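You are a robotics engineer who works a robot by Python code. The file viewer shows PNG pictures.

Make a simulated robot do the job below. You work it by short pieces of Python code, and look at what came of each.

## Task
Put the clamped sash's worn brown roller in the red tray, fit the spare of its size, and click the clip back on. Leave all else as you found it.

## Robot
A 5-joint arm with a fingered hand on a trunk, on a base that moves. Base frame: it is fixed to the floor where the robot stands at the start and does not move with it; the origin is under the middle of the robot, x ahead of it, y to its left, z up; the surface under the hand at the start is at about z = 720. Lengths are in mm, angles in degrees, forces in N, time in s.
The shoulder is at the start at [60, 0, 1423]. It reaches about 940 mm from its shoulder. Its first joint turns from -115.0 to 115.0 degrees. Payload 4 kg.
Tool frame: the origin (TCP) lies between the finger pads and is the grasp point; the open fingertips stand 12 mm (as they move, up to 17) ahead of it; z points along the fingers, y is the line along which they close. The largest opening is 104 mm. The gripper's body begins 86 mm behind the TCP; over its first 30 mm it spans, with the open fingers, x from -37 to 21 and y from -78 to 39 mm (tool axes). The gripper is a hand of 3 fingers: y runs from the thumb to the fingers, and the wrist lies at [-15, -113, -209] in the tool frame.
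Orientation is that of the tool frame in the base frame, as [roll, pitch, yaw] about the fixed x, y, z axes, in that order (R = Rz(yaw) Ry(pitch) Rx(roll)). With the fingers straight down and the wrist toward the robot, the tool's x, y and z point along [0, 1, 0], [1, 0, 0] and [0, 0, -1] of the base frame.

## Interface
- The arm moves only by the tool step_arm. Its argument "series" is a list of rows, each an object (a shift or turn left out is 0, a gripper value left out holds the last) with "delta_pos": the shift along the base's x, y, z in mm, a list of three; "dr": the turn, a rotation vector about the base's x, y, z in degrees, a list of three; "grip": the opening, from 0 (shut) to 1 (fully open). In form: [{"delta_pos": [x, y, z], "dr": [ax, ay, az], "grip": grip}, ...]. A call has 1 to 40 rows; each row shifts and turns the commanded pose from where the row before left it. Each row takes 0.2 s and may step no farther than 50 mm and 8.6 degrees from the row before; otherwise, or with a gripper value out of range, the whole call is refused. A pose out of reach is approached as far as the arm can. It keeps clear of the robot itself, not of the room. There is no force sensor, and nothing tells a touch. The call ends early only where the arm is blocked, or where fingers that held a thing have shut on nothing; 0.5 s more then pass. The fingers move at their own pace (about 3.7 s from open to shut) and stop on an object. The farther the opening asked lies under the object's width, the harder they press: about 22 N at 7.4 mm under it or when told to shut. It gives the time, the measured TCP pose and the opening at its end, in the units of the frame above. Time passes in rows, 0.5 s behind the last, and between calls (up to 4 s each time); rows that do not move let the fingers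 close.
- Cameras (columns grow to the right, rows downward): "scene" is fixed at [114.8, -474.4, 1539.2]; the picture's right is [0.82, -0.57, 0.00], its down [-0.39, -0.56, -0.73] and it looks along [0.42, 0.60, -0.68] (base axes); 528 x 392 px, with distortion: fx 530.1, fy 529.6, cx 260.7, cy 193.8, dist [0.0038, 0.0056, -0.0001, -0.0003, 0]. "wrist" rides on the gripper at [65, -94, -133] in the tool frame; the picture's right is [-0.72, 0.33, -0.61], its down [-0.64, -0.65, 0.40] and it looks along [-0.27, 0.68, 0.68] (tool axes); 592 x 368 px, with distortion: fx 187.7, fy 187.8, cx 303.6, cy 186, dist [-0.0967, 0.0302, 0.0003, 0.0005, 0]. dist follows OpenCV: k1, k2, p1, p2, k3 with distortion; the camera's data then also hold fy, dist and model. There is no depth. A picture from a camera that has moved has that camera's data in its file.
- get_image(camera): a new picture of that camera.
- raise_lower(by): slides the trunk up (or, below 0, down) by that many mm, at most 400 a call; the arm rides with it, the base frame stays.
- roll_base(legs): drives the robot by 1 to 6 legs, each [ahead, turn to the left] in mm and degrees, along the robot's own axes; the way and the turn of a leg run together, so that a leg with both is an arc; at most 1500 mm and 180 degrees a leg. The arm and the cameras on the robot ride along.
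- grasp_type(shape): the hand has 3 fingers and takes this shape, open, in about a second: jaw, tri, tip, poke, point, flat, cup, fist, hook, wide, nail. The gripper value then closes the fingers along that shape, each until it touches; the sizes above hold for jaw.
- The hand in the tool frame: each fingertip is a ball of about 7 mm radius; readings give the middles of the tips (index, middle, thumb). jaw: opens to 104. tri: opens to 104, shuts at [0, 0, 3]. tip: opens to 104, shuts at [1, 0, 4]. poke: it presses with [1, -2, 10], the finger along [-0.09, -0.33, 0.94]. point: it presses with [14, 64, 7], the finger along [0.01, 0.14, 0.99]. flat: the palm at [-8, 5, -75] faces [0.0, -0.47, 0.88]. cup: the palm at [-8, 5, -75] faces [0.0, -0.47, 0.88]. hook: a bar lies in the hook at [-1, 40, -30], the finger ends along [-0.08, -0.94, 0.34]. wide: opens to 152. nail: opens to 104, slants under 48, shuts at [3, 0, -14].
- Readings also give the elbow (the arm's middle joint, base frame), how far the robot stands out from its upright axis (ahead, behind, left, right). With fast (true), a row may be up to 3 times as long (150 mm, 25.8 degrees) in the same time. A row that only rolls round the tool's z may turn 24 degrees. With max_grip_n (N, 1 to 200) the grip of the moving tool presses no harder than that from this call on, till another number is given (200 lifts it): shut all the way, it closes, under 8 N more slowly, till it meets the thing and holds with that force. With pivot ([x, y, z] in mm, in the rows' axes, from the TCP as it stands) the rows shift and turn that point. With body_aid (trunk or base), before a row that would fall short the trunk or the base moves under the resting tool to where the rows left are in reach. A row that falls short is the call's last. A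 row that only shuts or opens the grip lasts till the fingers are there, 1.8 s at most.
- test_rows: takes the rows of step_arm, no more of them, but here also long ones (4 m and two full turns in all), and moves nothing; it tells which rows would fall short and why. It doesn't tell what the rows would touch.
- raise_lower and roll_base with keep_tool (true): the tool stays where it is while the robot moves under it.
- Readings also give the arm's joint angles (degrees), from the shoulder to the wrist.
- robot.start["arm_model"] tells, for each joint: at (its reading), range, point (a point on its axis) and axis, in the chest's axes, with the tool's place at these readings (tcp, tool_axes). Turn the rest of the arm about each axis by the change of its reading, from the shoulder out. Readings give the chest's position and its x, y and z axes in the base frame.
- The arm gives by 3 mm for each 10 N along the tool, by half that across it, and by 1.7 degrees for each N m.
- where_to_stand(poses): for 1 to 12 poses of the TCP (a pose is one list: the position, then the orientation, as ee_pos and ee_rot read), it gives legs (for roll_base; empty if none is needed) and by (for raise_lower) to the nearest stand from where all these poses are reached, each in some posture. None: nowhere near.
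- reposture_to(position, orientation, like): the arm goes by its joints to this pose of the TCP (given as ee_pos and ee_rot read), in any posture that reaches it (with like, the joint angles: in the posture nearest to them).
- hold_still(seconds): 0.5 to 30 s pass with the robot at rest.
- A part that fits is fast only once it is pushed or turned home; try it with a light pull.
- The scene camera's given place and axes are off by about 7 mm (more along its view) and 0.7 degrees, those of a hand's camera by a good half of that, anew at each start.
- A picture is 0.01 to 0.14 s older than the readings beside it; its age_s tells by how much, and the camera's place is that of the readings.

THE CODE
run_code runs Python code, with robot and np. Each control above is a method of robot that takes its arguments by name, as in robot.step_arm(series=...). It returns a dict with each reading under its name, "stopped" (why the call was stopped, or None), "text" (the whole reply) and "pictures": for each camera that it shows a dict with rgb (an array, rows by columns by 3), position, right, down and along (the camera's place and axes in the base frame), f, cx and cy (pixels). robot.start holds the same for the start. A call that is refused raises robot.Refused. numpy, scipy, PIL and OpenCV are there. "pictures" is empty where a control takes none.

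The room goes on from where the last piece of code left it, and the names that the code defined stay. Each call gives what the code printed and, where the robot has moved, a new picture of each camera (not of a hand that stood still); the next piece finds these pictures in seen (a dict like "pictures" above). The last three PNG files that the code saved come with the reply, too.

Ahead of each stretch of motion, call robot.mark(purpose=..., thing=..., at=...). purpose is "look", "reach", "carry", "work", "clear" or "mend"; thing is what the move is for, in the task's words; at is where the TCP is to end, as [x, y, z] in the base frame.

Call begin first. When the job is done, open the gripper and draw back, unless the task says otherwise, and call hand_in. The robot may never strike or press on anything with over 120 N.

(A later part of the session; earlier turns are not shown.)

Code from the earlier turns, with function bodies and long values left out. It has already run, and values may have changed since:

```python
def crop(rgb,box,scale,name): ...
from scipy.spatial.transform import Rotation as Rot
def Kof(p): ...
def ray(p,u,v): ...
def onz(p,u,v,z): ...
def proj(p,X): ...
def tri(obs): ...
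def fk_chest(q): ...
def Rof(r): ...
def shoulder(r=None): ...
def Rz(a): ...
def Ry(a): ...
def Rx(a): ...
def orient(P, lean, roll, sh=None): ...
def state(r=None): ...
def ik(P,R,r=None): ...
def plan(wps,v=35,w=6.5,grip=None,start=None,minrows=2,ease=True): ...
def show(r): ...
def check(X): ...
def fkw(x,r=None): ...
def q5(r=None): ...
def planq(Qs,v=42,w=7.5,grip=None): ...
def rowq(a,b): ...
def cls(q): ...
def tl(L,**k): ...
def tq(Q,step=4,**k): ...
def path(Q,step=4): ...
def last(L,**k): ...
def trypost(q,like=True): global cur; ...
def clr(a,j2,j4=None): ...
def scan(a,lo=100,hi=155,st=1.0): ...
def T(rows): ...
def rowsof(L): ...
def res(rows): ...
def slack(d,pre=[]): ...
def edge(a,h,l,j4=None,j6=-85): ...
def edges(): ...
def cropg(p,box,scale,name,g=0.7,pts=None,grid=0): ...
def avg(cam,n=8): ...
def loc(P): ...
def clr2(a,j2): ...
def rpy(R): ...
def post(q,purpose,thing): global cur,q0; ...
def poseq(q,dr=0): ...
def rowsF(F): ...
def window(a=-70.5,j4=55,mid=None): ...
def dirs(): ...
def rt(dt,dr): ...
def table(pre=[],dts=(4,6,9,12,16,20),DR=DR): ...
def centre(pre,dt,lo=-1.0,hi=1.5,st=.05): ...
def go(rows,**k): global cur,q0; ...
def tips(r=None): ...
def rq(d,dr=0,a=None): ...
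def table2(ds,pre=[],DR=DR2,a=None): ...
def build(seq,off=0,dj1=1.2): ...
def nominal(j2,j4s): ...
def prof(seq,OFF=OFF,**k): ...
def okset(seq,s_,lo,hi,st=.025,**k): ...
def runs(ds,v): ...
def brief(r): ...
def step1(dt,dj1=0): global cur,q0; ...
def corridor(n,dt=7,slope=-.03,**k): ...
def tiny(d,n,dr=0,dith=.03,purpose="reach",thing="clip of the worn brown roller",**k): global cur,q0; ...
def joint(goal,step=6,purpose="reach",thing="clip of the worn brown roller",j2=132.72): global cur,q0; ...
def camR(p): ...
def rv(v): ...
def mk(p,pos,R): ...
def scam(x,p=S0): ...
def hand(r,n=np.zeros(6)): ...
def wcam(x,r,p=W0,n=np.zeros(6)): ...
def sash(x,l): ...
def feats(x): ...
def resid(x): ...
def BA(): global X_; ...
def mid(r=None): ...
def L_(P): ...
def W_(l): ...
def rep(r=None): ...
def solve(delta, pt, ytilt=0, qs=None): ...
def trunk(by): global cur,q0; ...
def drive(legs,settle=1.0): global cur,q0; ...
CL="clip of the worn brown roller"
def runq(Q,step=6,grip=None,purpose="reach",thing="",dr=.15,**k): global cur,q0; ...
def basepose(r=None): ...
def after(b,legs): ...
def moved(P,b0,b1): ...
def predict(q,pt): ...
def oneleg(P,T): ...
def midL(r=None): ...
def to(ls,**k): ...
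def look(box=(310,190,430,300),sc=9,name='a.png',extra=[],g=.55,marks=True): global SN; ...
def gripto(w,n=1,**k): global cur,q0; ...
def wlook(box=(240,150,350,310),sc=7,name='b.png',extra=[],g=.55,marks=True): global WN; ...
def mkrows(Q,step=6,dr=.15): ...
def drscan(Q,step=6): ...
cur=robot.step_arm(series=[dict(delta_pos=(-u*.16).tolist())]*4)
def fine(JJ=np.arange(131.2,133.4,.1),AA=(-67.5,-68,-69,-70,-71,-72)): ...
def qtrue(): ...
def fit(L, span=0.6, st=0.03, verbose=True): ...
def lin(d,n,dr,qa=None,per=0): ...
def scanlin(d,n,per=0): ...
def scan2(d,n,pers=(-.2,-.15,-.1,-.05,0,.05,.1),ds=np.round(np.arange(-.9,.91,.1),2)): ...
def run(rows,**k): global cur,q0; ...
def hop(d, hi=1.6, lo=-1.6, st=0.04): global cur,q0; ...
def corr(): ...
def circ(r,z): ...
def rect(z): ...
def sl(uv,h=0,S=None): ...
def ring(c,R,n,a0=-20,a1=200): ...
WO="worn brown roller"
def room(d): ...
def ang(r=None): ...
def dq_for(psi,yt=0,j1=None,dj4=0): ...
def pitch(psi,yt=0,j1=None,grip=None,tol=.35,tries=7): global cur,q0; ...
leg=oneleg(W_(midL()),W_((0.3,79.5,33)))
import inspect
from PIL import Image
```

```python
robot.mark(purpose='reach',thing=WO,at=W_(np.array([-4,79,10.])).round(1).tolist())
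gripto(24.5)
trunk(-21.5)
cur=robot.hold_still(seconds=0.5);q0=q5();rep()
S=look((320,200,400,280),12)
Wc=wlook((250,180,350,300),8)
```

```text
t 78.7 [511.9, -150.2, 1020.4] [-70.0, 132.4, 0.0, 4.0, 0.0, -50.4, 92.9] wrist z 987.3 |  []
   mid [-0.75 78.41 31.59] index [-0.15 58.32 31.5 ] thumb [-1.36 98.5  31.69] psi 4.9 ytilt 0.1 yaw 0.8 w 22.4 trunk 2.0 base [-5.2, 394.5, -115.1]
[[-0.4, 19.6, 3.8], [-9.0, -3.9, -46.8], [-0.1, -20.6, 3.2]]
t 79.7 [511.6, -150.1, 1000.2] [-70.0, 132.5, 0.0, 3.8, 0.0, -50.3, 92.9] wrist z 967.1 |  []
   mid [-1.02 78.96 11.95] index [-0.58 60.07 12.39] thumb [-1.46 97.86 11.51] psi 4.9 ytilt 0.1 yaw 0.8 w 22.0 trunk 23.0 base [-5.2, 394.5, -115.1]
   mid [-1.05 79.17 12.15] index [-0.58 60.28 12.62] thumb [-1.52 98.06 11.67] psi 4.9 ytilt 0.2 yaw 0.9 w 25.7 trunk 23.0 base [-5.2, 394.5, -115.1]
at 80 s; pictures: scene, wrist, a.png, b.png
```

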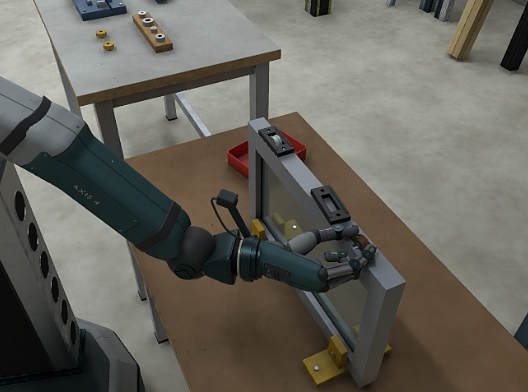

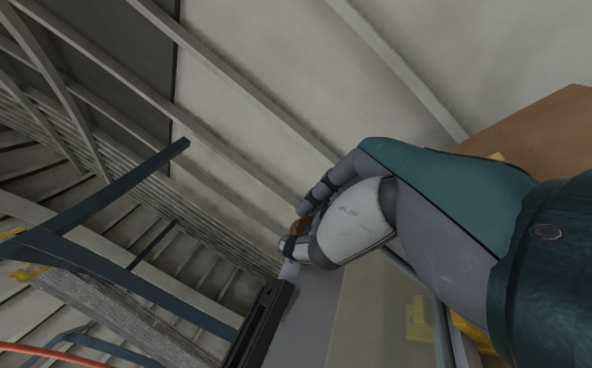

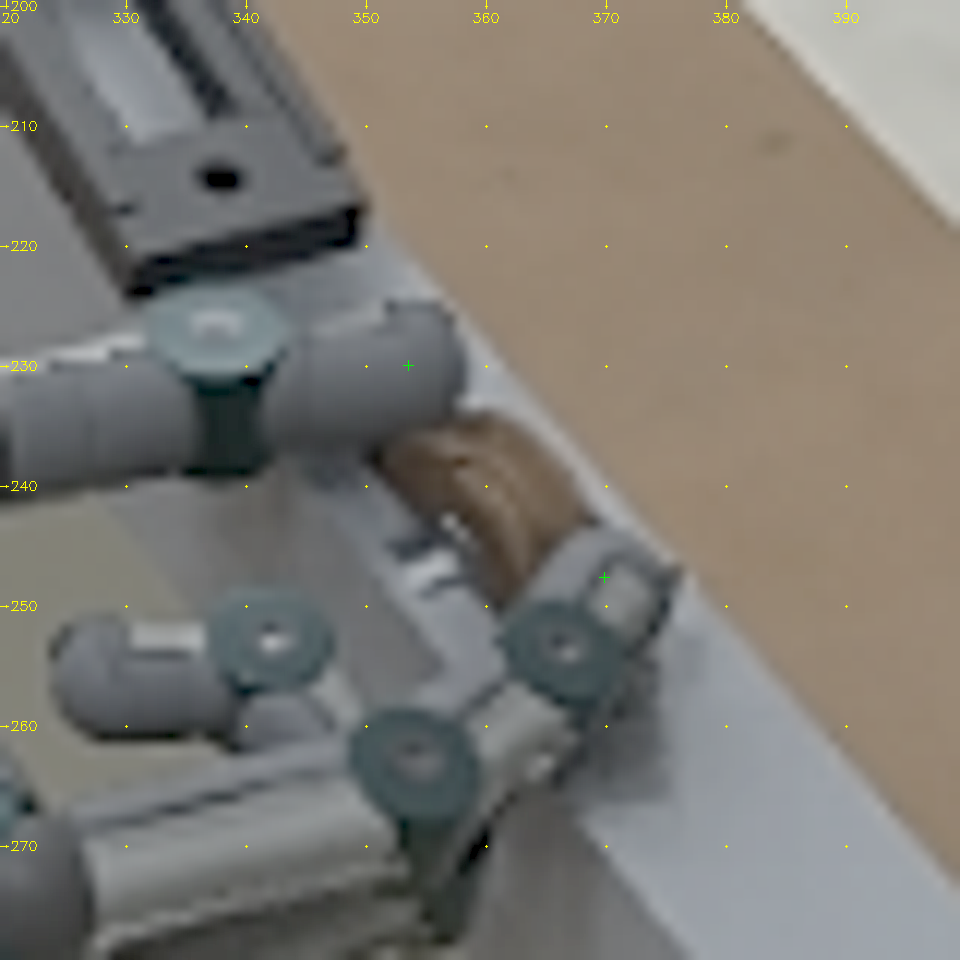

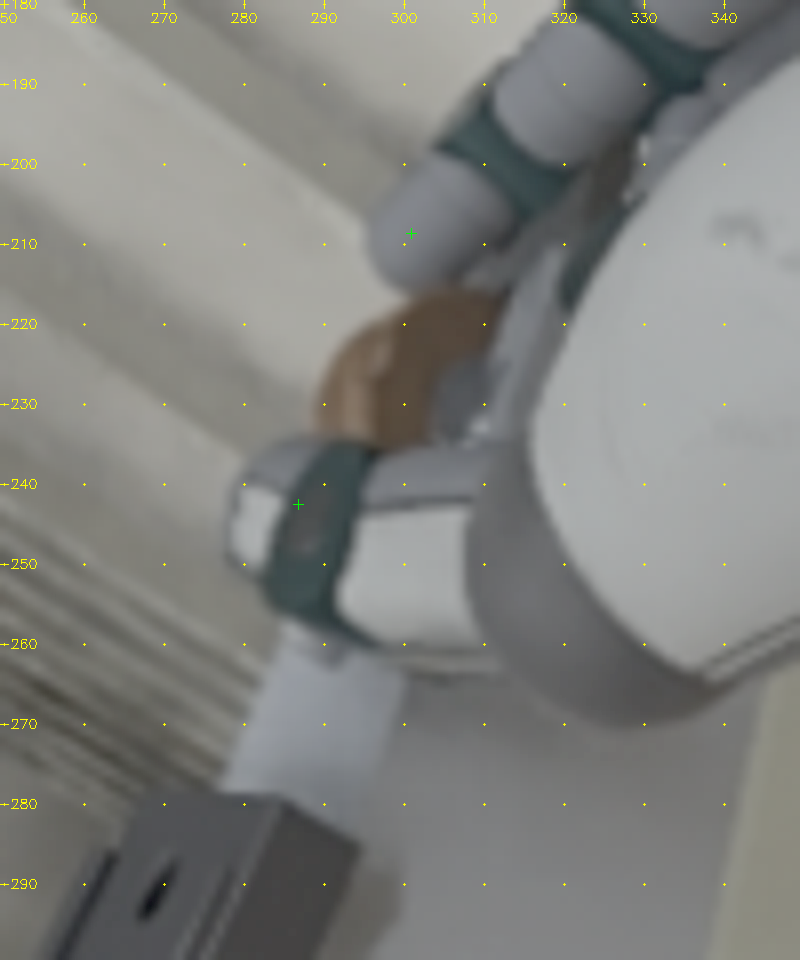

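```python
trunk(-2.5)
print(cur['fingertips'])
gripto(0,max_grip_n=8)
S=look((320,200,400,280),12)
Wc=wlook((250,180,350,300),8)
```

```text
t 81.0 [512.0, -149.8, 997.7] [-70.0, 132.4, 0.0, 3.7, 0.0, -50.3, 92.9] wrist z 964.1 |  []
   mid [-2.11 79.75  9.83] index [-1.38 62.31 10.12] thumb [-2.85 97.19  9.53] psi 5.0 ytilt 0.2 yaw 0.8 w 25.4 trunk 26.0 base [-5.2, 394.5, -115.1]
[[1.0, 16.0, 2.7], [-8.6, -4.1, -49.5], [0.6, -18.9, 1.7]]
t 81.7 [511.7, -149.7, 998.0] [-70.0, 132.5, 0.0, 3.7, 0.0, -50.2, 92.9] wrist z 964.6 |  []
   mid [-1.44 79.77  9.77] index [-0.63 62.68  8.88] thumb [-2.25 96.86 10.65] psi 5.0 ytilt 0.1 yaw 0.9 w 20.9 trunk 26.0 base [-5.2, 394.5, -115.1]
[[-0.6, 15.7, 3.6], [-8.0, -2.8, -56.6], [1.3, -18.5, 2.7]]
at 82 s; pictures: scene, wrist, a.png, b.png
```

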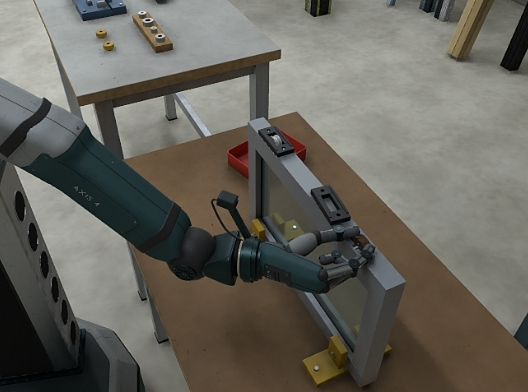

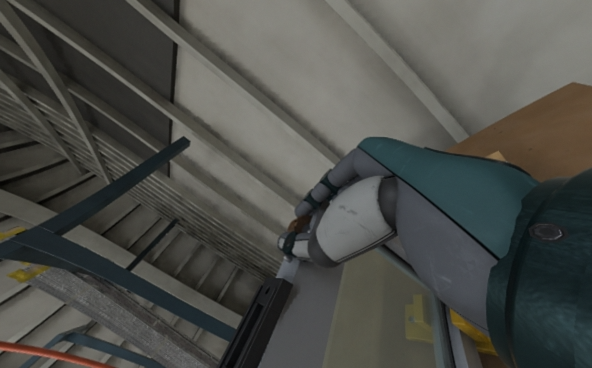

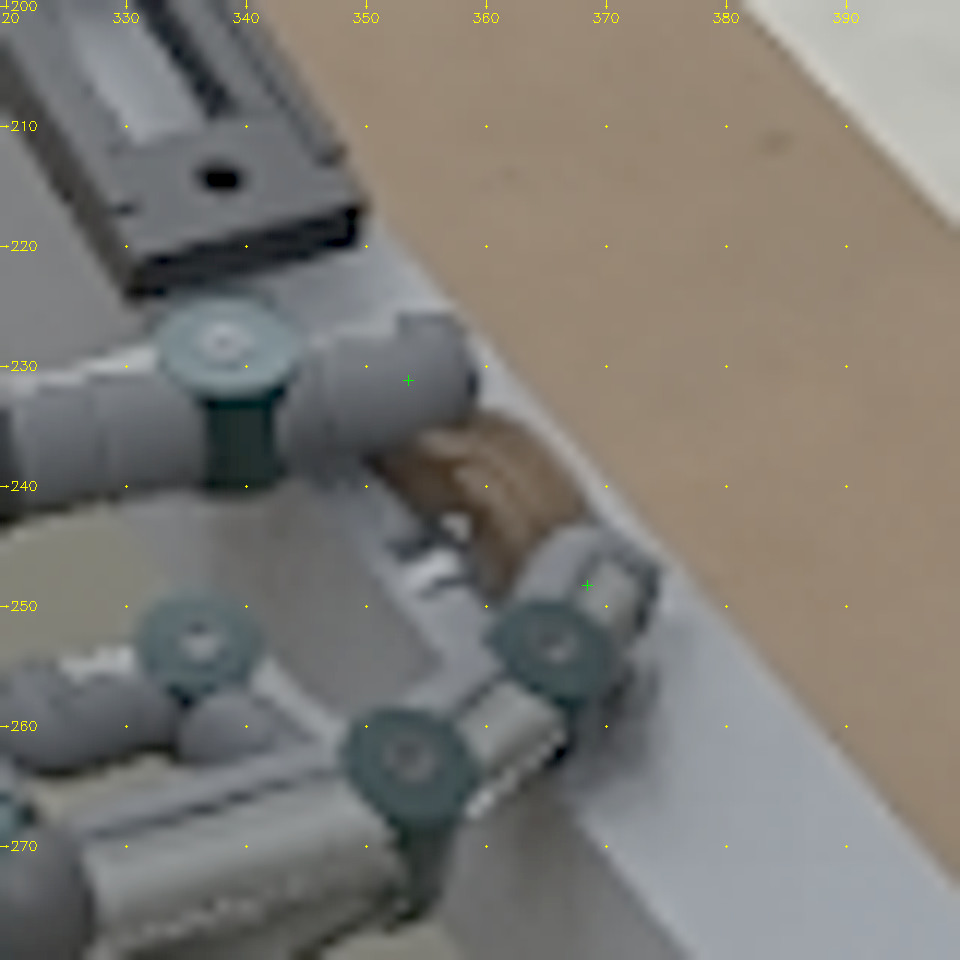

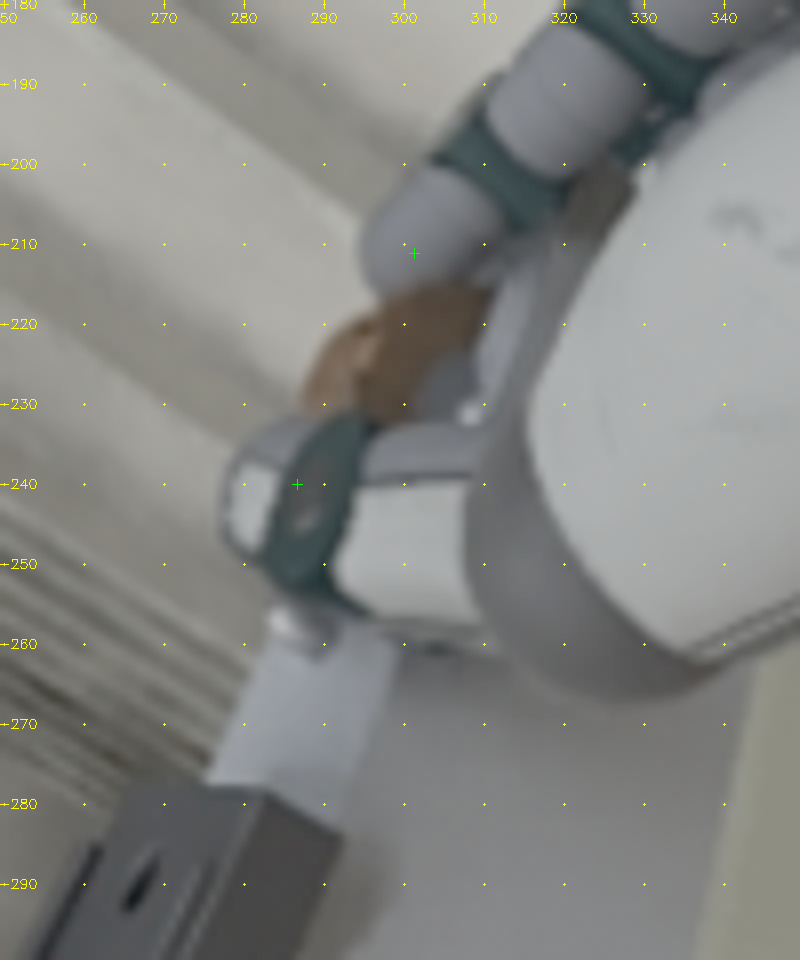

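```python
robot.mark(purpose='carry',thing=WO,at=W_(np.array([-4,79,35.])).round(1).tolist())
trunk(25)
print(cur['fingertips'])
S=look((320,190,400,280),11)
Wc=wlook((250,180,350,300),8)
```

```text
t 83.0 [512.9, -150.3, 1022.3] [-70.0, 132.6, 0.0, 3.6, 0.0, -50.2, 92.9] wrist z 989.2 | the held thing left the tool; the commanded p []
   mid [ 0.06 77.61 34.13] index [-0.13 70.66 34.62] thumb [ 0.25 84.57 33.64] psi 4.9 ytilt 0.1 yaw 0.8 w 0.5 trunk 0.0 base [-5.2, 394.5, -115.1]
[[0.9, 7.3, 3.1], [-9.3, -3.3, -47.1], [-0.1, -6.6, 3.6]]
at 83 s; pictures: scene, wrist, a.png, b.png
```

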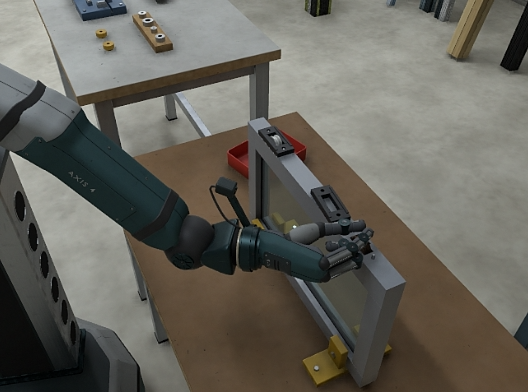

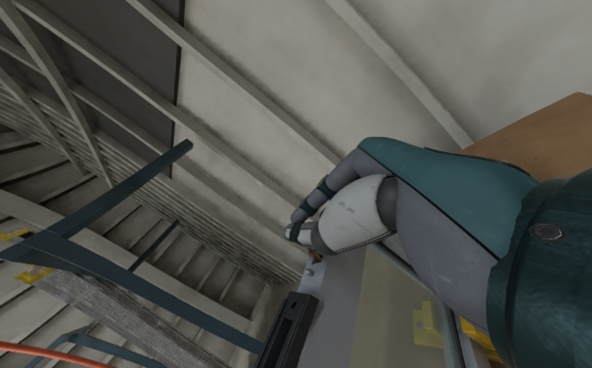

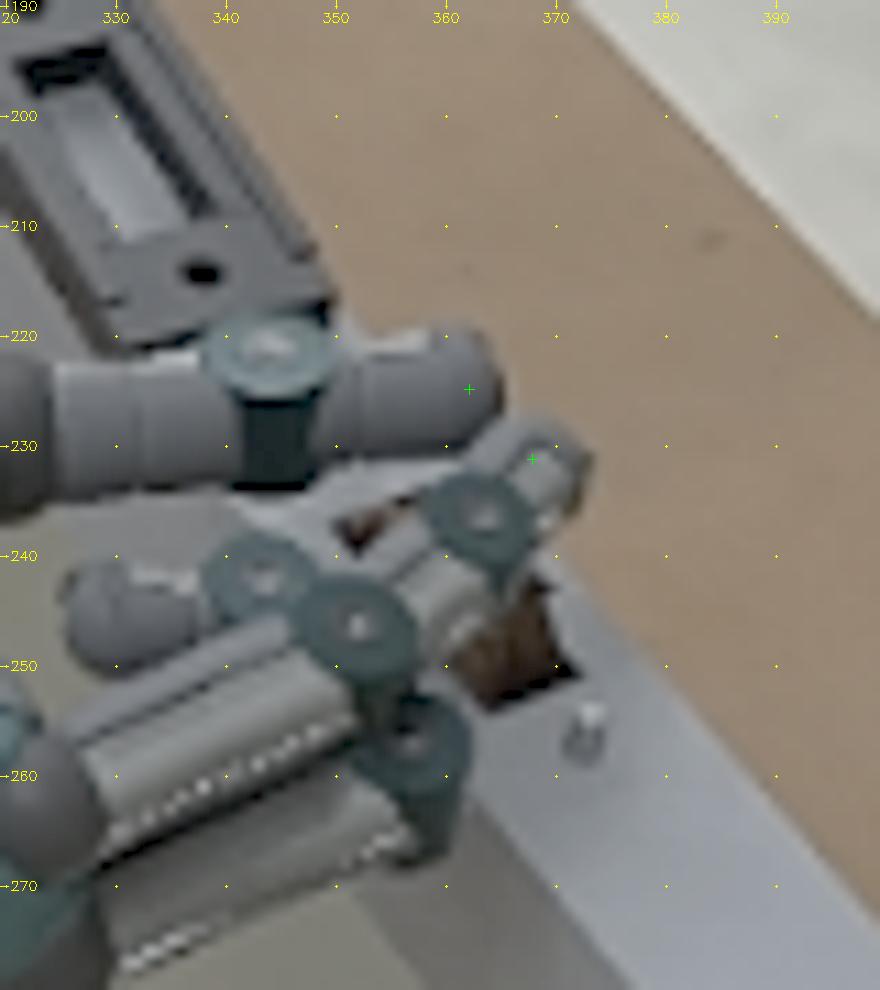

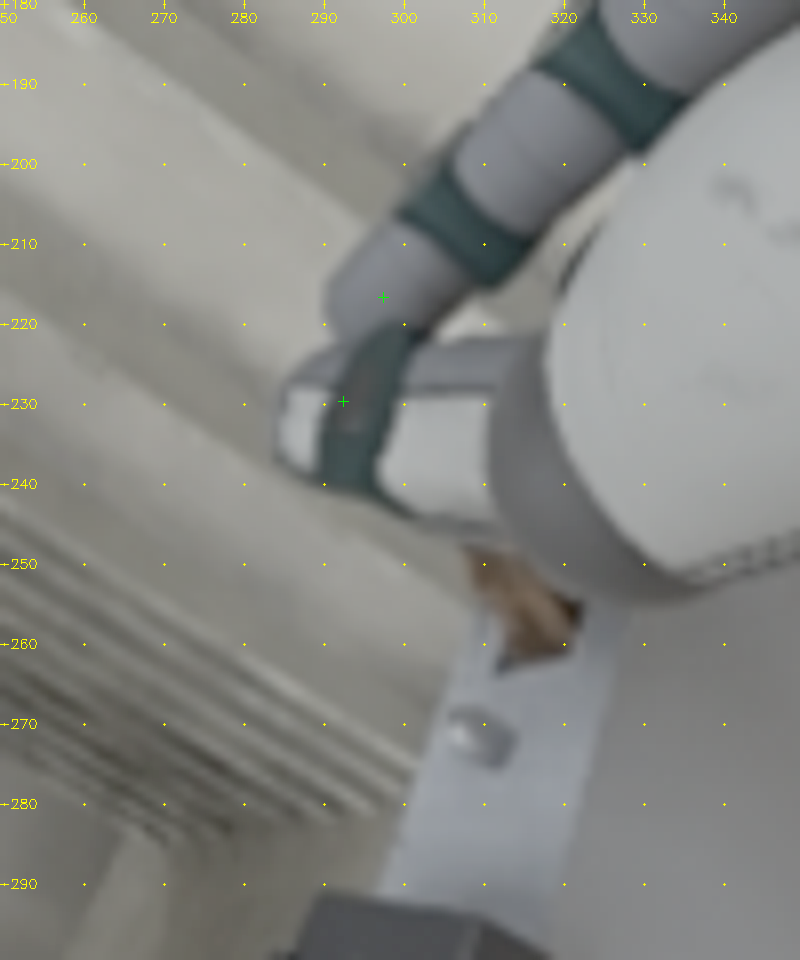

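```python
print(cur['stopped'])
robot.mark(purpose='mend',thing=WO,at=W_(np.array([-4,79,7.3])).round(1).tolist())
gripto(24.5,max_grip_n=3)
trunk(-28.5)
print(cur['fingertips'])
S=look((320,200,400,280),12)
Wc=wlook((250,180,350,300),8)
```

```text
the held thing left the tool; the commanded pose is now the measured one
t 84.0 [513.1, -150.5, 1022.5] [-70.0, 132.6, 0.0, 3.6, 0.0, -50.2, 92.9] wrist z 989.4 |  []
   mid [ 1.05 78.46 34.09] index [ 2.05 59.42 33.88] thumb [ 0.05 97.49 34.31] psi 4.9 ytilt 0.1 yaw 0.8 w 23.5 trunk 0.0 base [-5.2, 394.5, -115.1]
[[-0.2, 18.4, 4.8], [-8.6, -2.2, -46.6], [0.4, -19.7, 3.4]]
t 84.6 [513.1, -150.4, 1022.8] [-70.0, 132.5, 0.0, 3.8, 0.0, -50.3, 92.9] wrist z 989.7 | the arm was blocked (arm near the robot's bod []
t 85.0 [513.1, -150.4, 1022.5] [-70.0, 132.5, 0.0, 3.8, 0.0, -50.3, 92.9] wrist z 989.4 |  ["rm can: row 1 (row 1: the arm would meet the robot's body; short by 28.0 mm and 0.0 degrees)"]
t 85.5 [513.2, -150.5, 1022.5] [-70.0, 132.5, 0.0, 3.8, 0.0, -50.3, 92.9] wrist z 989.4 |  ["rm can: row 1 (row 1: the arm would meet the robot's body; short by 28.0 mm and 0.0 degrees)"]
   mid [ 1.15 78.47 34.09] index [ 2.15 59.43 33.88] thumb [ 0.14 97.51 34.31] psi 4.9 ytilt 0.1 yaw 0.8 w 23.8 trunk 0.0 base [-5.2, 394.5, -115.1]
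[[-0.2, 18.4, 4.8], [-8.6, -2.2, -46.6], [0.4, -19.7, 3.4]]
at 86 s; pictures: scene, wrist, a.png, b.png
```

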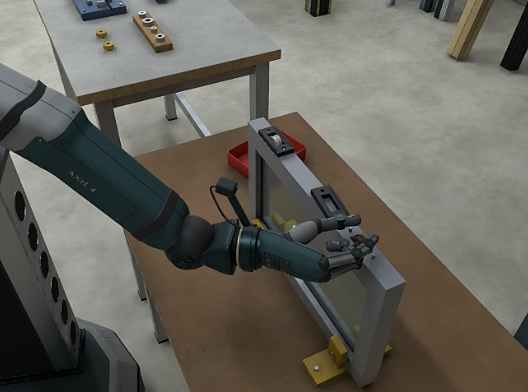

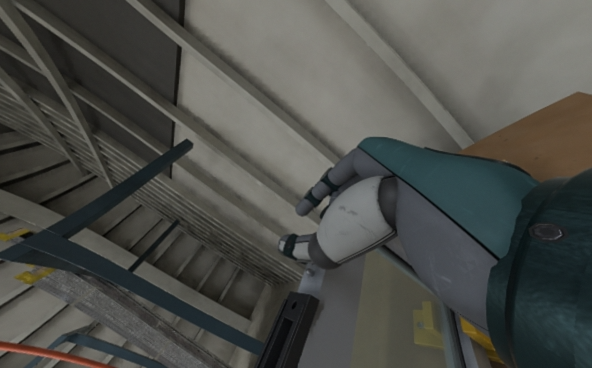

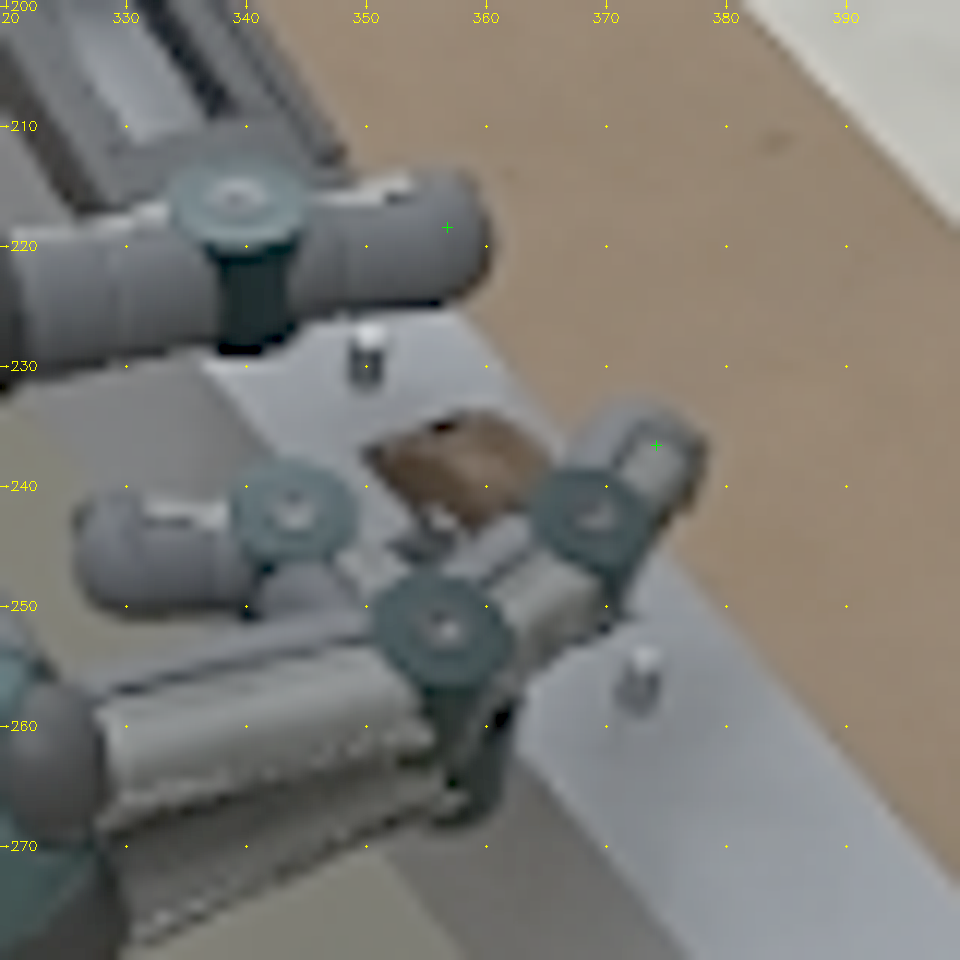

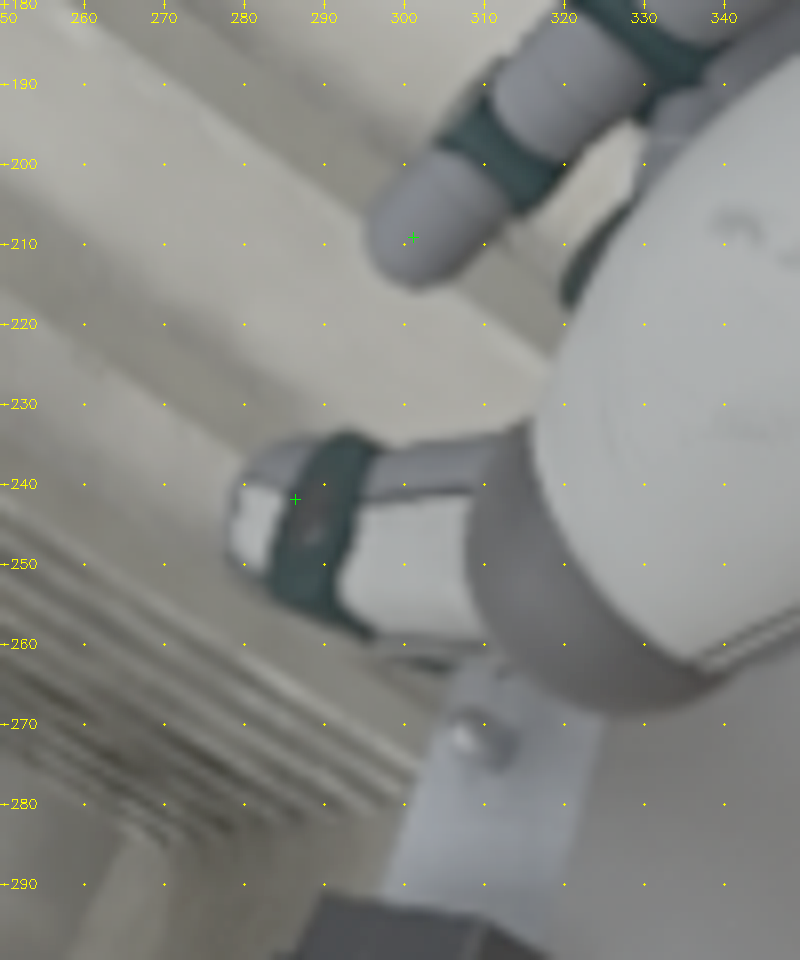

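```python
print(cur['text'])
corr()
for d in [-1.5,-1,-.7,-.4,-.2,.2,.4,.7,1]:
    print(d,res([dict(delta_pos=(dirs()[0]*d).tolist())]))
```

```text
time: 85.5
ee_pos: [513.2, -150.5, 1022.5]
ee_rot: [0.9, -85.1, 171.1]
gripper_width: 23.8
shape: tip
fingertips: [[-0.2, 18.4, 4.8], [-8.6, -2.2, -46.6], [0.4, -19.7, 3.4]]
joint angles: [-70.0, 132.5, 0.0, 3.8, 0.0, -50.3, 92.9]
elbow: [128.9, 184.7, 1222.0]
out of reach, approached as far as the arm can: row 1 (row 1: the arm would meet the robot's body; short by 28.0 mm and 0.0 degrees)
trunk travel left (down, up): [-990.0, 0.0]
robot x, y, heading: [-5.2, 394.5, -115.1]
stands out: [343.0, 286.0, 718.0, 326.0]
chest position: [-3.8, 396.5, 1476.6]
chest axes: [[-0.424, -0.9057, 0.0], [0.9057, -0.424, -0.0002], [0.0002, -0.0001, 1.0]]
   corridor J1+,J1-,up,down [(0.1, 0.35), (0.1, 0.2), (0.1, 0.35), (0.2, 0.3)]
-1.5 OK
-1 OK
-0.7 OK
-0.4 OK
-0.2 OK
0.2 OK
0.4 OK
0.7 OK
1 OK
at 86 s; pictures: scene, wrist
```

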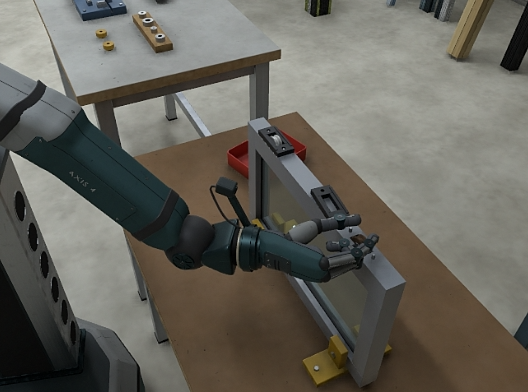

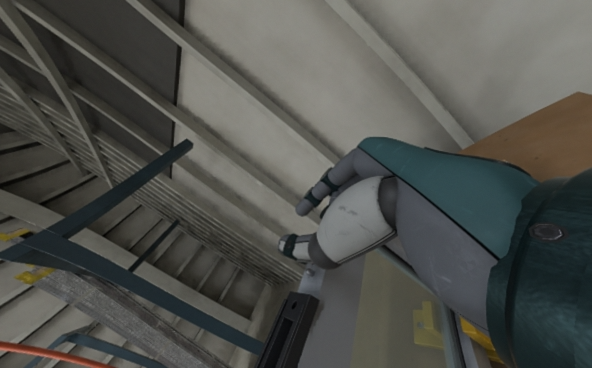

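```python
pitch(3.6,tries=3)
corr()
```

```text
left 4.9 mm, room 0.12 0.18
t 86.2 [513.3, -150.6, 1022.3] [-70.0, 132.0, 0.0, 4.8, 0.0, -50.8, 92.9] wrist z 989.2 | stopped in row 1: the arm was blocked (arm ne ["rm can: row 1 (row 1: the arm would meet the robot's body; short by 3.0 mm and 1.0 degrees)"]
  left 4.9 mm, room 0.12 0.18
t 86.9 [511.1, -150.0, 1021.4] [-70.0, 130.8, 0.0, 7.2, 0.0, -52.1, 92.9] wrist z 988.3 |  ["rm can: row 1 (row 1: the arm would meet the robot's body; short by 4.0 mm and 1.0 degrees)"]
  left 4.9 mm, room 0.06 0.18
t 87.1 [510.9, -149.7, 1021.6] [-70.0, 130.8, 0.0, 7.2, 0.0, -52.0, 92.9] wrist z 988.5 |  ["rm can: row 1 (row 1: the arm would meet the robot's body; short by 5.0 mm and 1.0 degrees)"]
   mid [-1.25 78.91 33.19] index [-0.25 59.87 32.98] thumb [-2.25 97.95 33.41] psi 4.9 ytilt 0.1 yaw 0.8 w 23.8 trunk 0.0 base [-5.2, 394.5, -115.1]
   corridor J1+,J1-,up,down [(0.1, 0.35), None, None, (0.05, 0.15)]
at 87 s; pictures: scene, wrist
```

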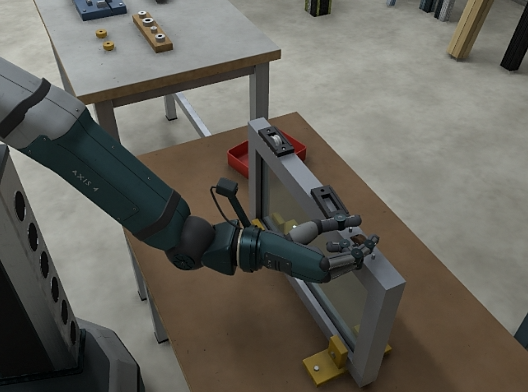

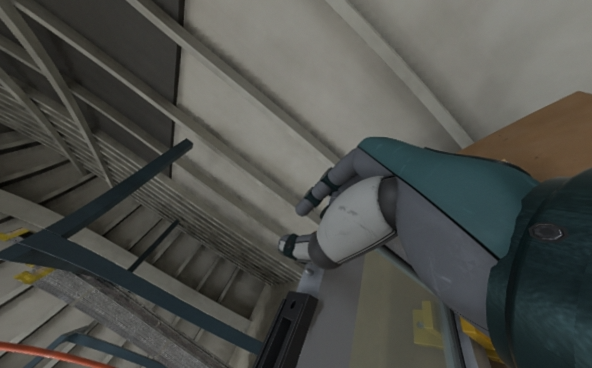

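```python
cur=robot.hold_still(seconds=1.0);q0=q5();brief(cur);rep()
print(cur['chest position'],cur['elbow'])
corr()
def rowtxt(rows): return robot.test_rows(series=rows)['text']
print(rowtxt([dict(delta_pos=[0,0,-28])]))
ds=np.round(np.arange(-.6,1.21,.05),2)
print('      ',''.join('|' if abs(x)<1e-6 else ' ' for x in ds))
for d in ([.55,0,0,0,0],[1,0,0,0,0],[1.5,0,0,0,0],[-.55,0,0,0,0],[-1,0,0,0,0],[0,0,0,1.5,0],[0,0,0,-1.5,0],[0,0,1,0,0],[0,0,2,0,0],[0,0,-1,0,0],[0,0,0,0,-5]):
    qa=qtrue();print('      ',''.join('#' if res([rq(d,x,qa)])=='OK' else '.' for x in ds),d)
```

```text
t 88.1 [511.0, -149.8, 1021.4] [-70.0, 130.8, 0.0, 7.2, 0.0, -52.0, 92.9] wrist z 988.3 |  []
   mid [-1.14 78.83 32.99] index [-0.13 59.79 32.78] thumb [-2.14 97.86 33.21] psi 4.9 ytilt 0.1 yaw 0.8 w 23.8 trunk 0.0 base [-5.2, 394.5, -115.1]
[-3.8, 396.4, 1476.6] [133.7, 181.5, 1227.7]
   corridor J1+,J1-,up,down [(0.1, 0.35), None, None, (0.05, 0.15)]
would fall short: row 1 (row 1: joint 3 at its end (1 is at the shoulder); short by 28.0 mm and 0.0 degrees; the last pose is in reach with the trunk moved by -100.0 mm; with body_aid the robot looks for a place from which the rows are in reach)
fingertips at the last pose, as now bent (base frame): [[513.0, -169.0, 993.0], [466.0, -140.0, 980.0], [517.0, -130.0, 993.0]]
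                   |                        
       ..............######................. [0.55, 0, 0, 0, 0]
       ................####................. [1, 0, 0, 0, 0]
       ..................#####.............. [1.5, 0, 0, 0, 0]
       ..................................... [-0.55, 0, 0, 0, 0]
       ..................................... [-1, 0, 0, 0, 0]
       .............###..................... [0, 0, 0, 1.5, 0]
       ..................................... [0, 0, 0, -1.5, 0]
       ..............###.................... [0, 0, 1, 0, 0]
       ..................................... [0, 0, 2, 0, 0]
       ..................................... [0, 0, -1, 0, 0]
       ............##.###................... [0, 0, 0, 0, -5]
at 88 s; pictures: scene, wrist
```

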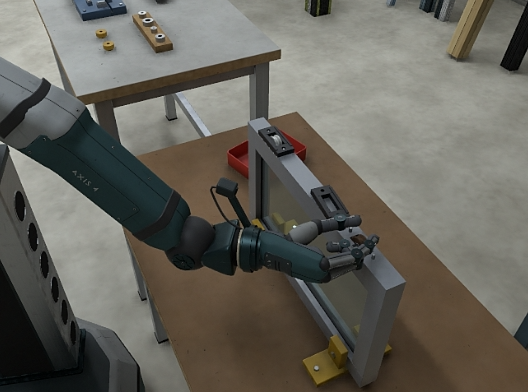

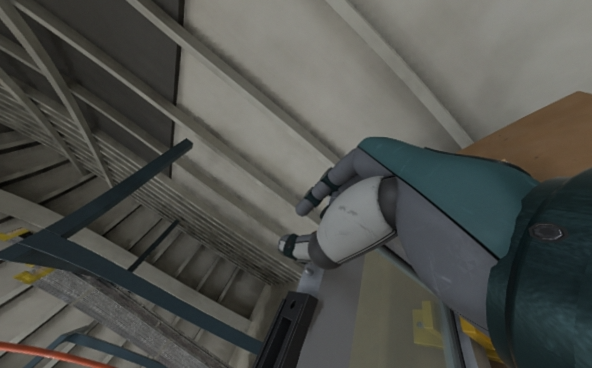

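```python
cur=robot.raise_lower(by=-20.0);q0=q5();brief(cur);rep();print(cur['text'])
```

```text
t 88.7 [511.0, -149.8, 1021.4] [-70.0, 130.8, 0.0, 7.2, 0.0, -52.0, 92.9] wrist z 988.3 | the arm was blocked (arm near the robot's bod []
   mid [-1.14 78.83 32.99] index [-0.13 59.79 32.78] thumb [-2.14 97.86 33.21] psi 4.9 ytilt 0.1 yaw 0.8 w 23.8 trunk 0.0 base [-5.2, 394.5, -115.1]
time: 88.7
ee_pos: [511.0, -149.8, 1021.4]
ee_rot: [0.9, -85.1, 171.1]
gripper_width: 23.8
shape: tip
fingertips: [[-0.2, 18.4, 4.8], [-8.6, -2.2, -46.6], [0.4, -19.7, 3.4]]
joint angles: [-70.0, 130.8, 0.0, 7.2, 0.0, -52.0, 92.9]
elbow: [133.7, 181.5, 1227.7]
trunk travel left (down, up): [-990.0, 0.0]
robot x, y, heading: [-5.2, 394.5, -115.1]
stands out: [343.0, 286.0, 719.0, 326.0]
chest position: [-3.7, 396.4, 1476.6]
chest axes: [[-0.424, -0.9057, 0.0], [0.9057, -0.424, -0.0003], [0.0002, -0.0001, 1.0]]
stopped: the arm was blocked (arm near the robot's body); the commanded pose is now the measured one
at 89 s; pictures: scene, wrist
```

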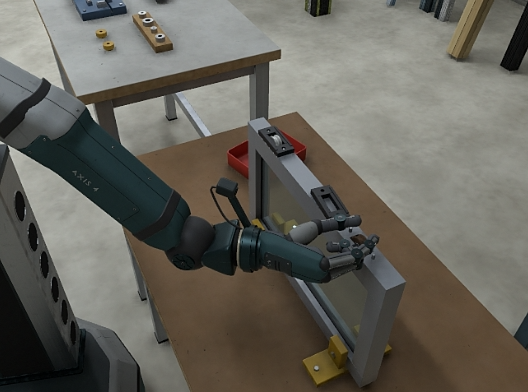

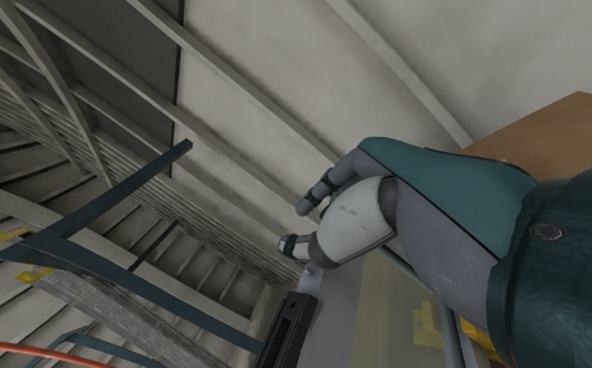

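```python
qa=qtrue()
Rl=Rz(X_[15]).T
for i in range(5):
    d=np.zeros(5);d[i]=1;P0,R0=fkw(qa);P1,R1=fkw(qa+d)
    print(i,(Rl@(P1-P0)).round(2),(Rl@np.degrees(Rot.from_matrix(R1@R0.T).as_rotvec())).round(2))
ds=np.round(np.arange(-.4,1.21,.04),2)
print('      ',''.join('|' if abs(x)<1e-6 else ' ' for x in ds))
for j1 in [-.6,-.3,0,.15,.3,.45,.6,.9,1.2,1.5,1.8,2.1]:
    d=[j1,0,0,1.3,0]
    print('      ',''.join('#' if res([rq(d,x,qa)])=='OK' else '.' for x in ds),d)
S=look((320,200,400,280),12)
```

```text
0 [ -7.14 -10.57   0.  ] [-0.  0. -1.]
1 [ -6.49   4.76 -12.67] [ 0.59  0.81 -0.  ]
2 [-2.84  2.08 -8.79] [ 0.59  0.81 -0.  ]
3 [ 0.44 -0.32 -4.08] [ 0.59  0.81 -0.  ]
4 [-0.21 -0.22  0.6 ] [ 0.8  -0.59  0.07]
                 |                              
       .###############......................... [-0.6, 0, 0, 1.3, 0]
       ################......................... [-0.3, 0, 0, 1.3, 0]
       ################......................... [0, 0, 0, 1.3, 0]
       ##################....................... [0.15, 0, 0, 1.3, 0]
       #################........................ [0.3, 0, 0, 1.3, 0]
       ################......................... [0.45, 0, 0, 1.3, 0]
       #################........................ [0.6, 0, 0, 1.3, 0]
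       ###################...................... [0.9, 0, 0, 1.3, 0]
       #####################.................... [1.2, 0, 0, 1.3, 0]
       ###################...................... [1.5, 0, 0, 1.3, 0]
       .#####################................... [1.8, 0, 0, 1.3, 0]
       .....##################.................. [2.1, 0, 0, 1.3, 0]
at 89 s; pictures: scene, wrist, a.png
```

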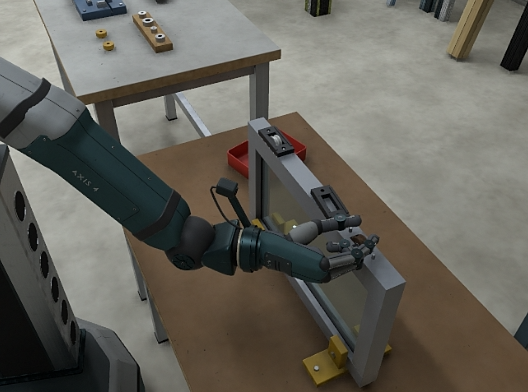

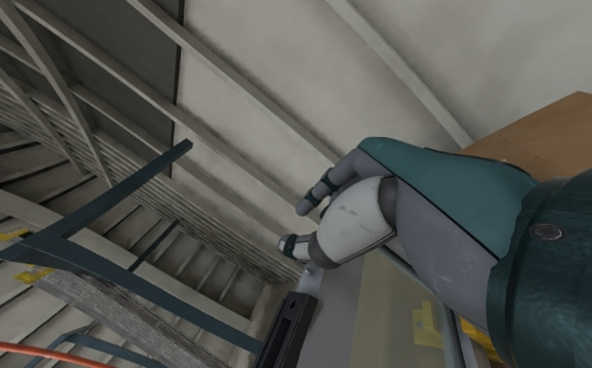

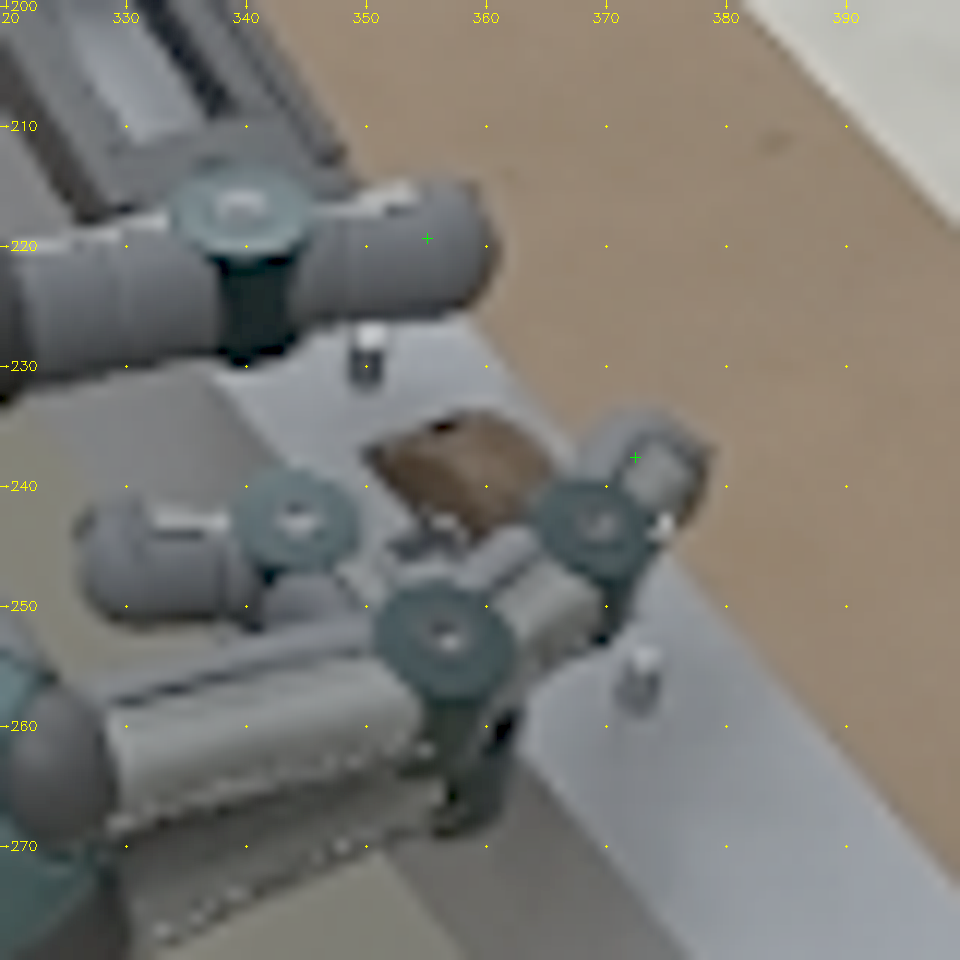

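```python
cur=robot.raise_lower(by=-24.0);q0=q5();brief(cur);rep();print(cur['fingertips'])
S=look((320,200,400,280),12)
Wc=wlook((250,180,350,300),8)
```

```text
t 89.7 [513.3, -150.2, 998.3] [-70.0, 130.8, 0.0, 7.1, 0.0, -52.1, 92.9] wrist z 964.7 |  []
   mid [ 0.43 79.13 10.58] index [ 1.3  59.54 10.85] thumb [-0.44 98.71 10.32] psi 5.0 ytilt 0.2 yaw 0.8 w 23.9 trunk 24.0 base [-5.2, 394.5, -115.1]
[[1.0, 18.6, 4.0], [-8.6, -2.2, -46.6], [0.7, -20.6, 2.8]]
at 90 s; pictures: scene, wrist, a.png, b.png
```

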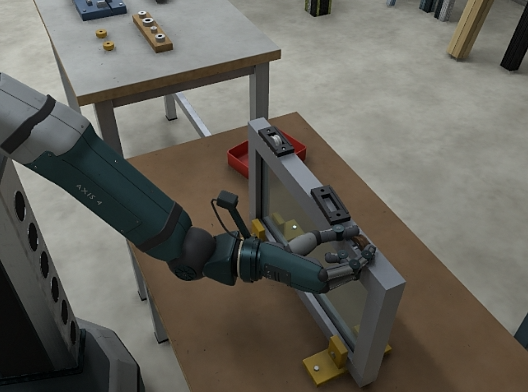

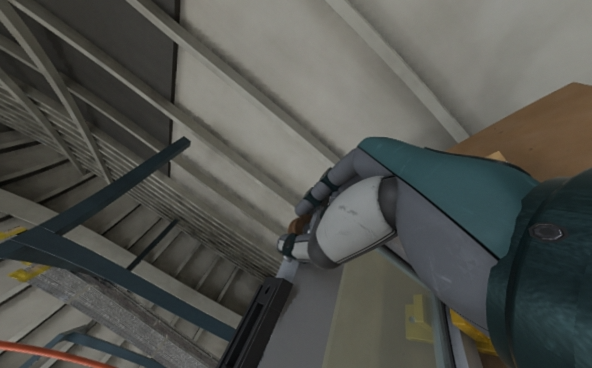

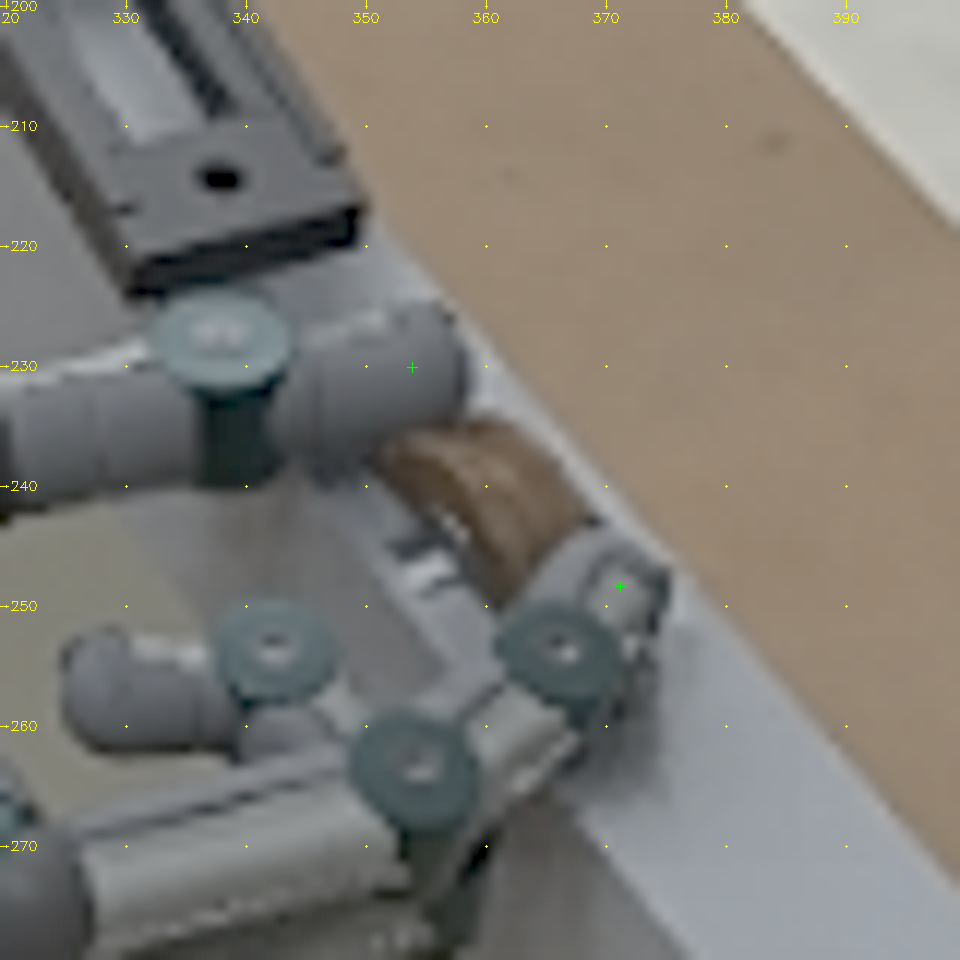

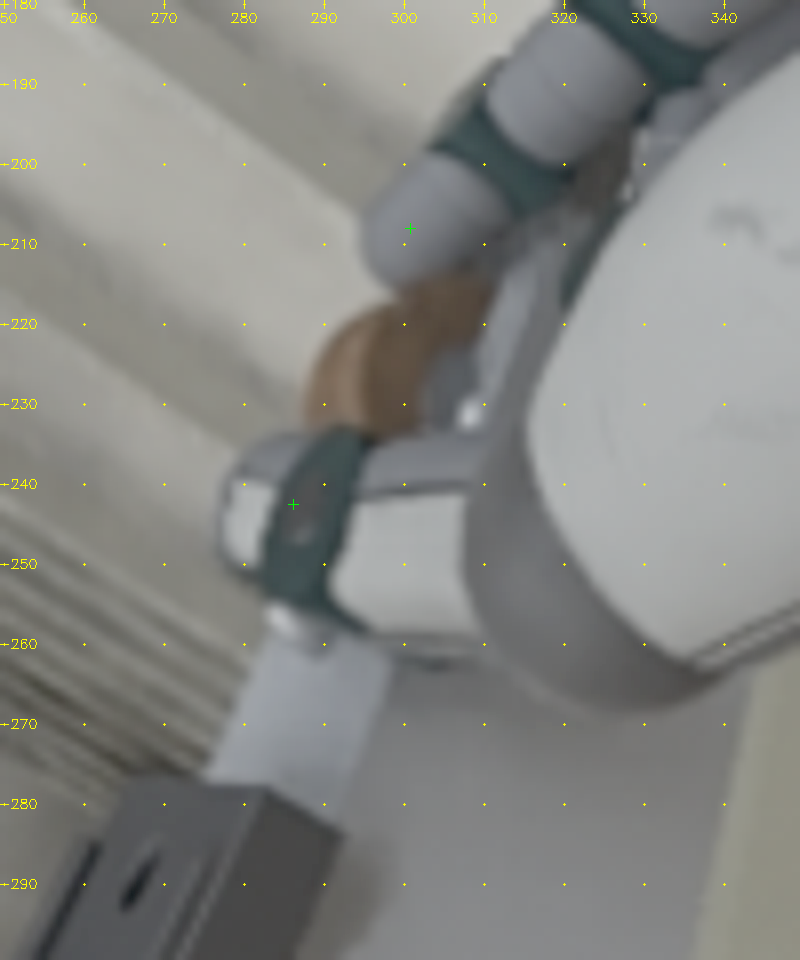

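```python
trunk(-4);print(cur['fingertips'])
S=look((320,200,400,280),12)
Wc=wlook((250,180,350,300),8)
```

```text
t 90.6 [510.7, -150.0, 996.3] [-70.0, 130.9, 0.0, 6.8, 0.0, -52.2, 92.8] wrist z 960.6 |  []
   mid [-2.16 79.39  9.4 ] index [-1.15 61.16  9.39] thumb [-3.17 97.63  9.41] psi 5.4 ytilt 0.5 yaw 1.0 w 23.2 trunk 28.0 base [-5.2, 394.5, -115.1]
[[1.4, 16.8, 4.2], [-9.3, -4.3, -46.9], [1.9, -19.7, 2.8]]
at 91 s; pictures: scene, wrist, a.png, b.png
```

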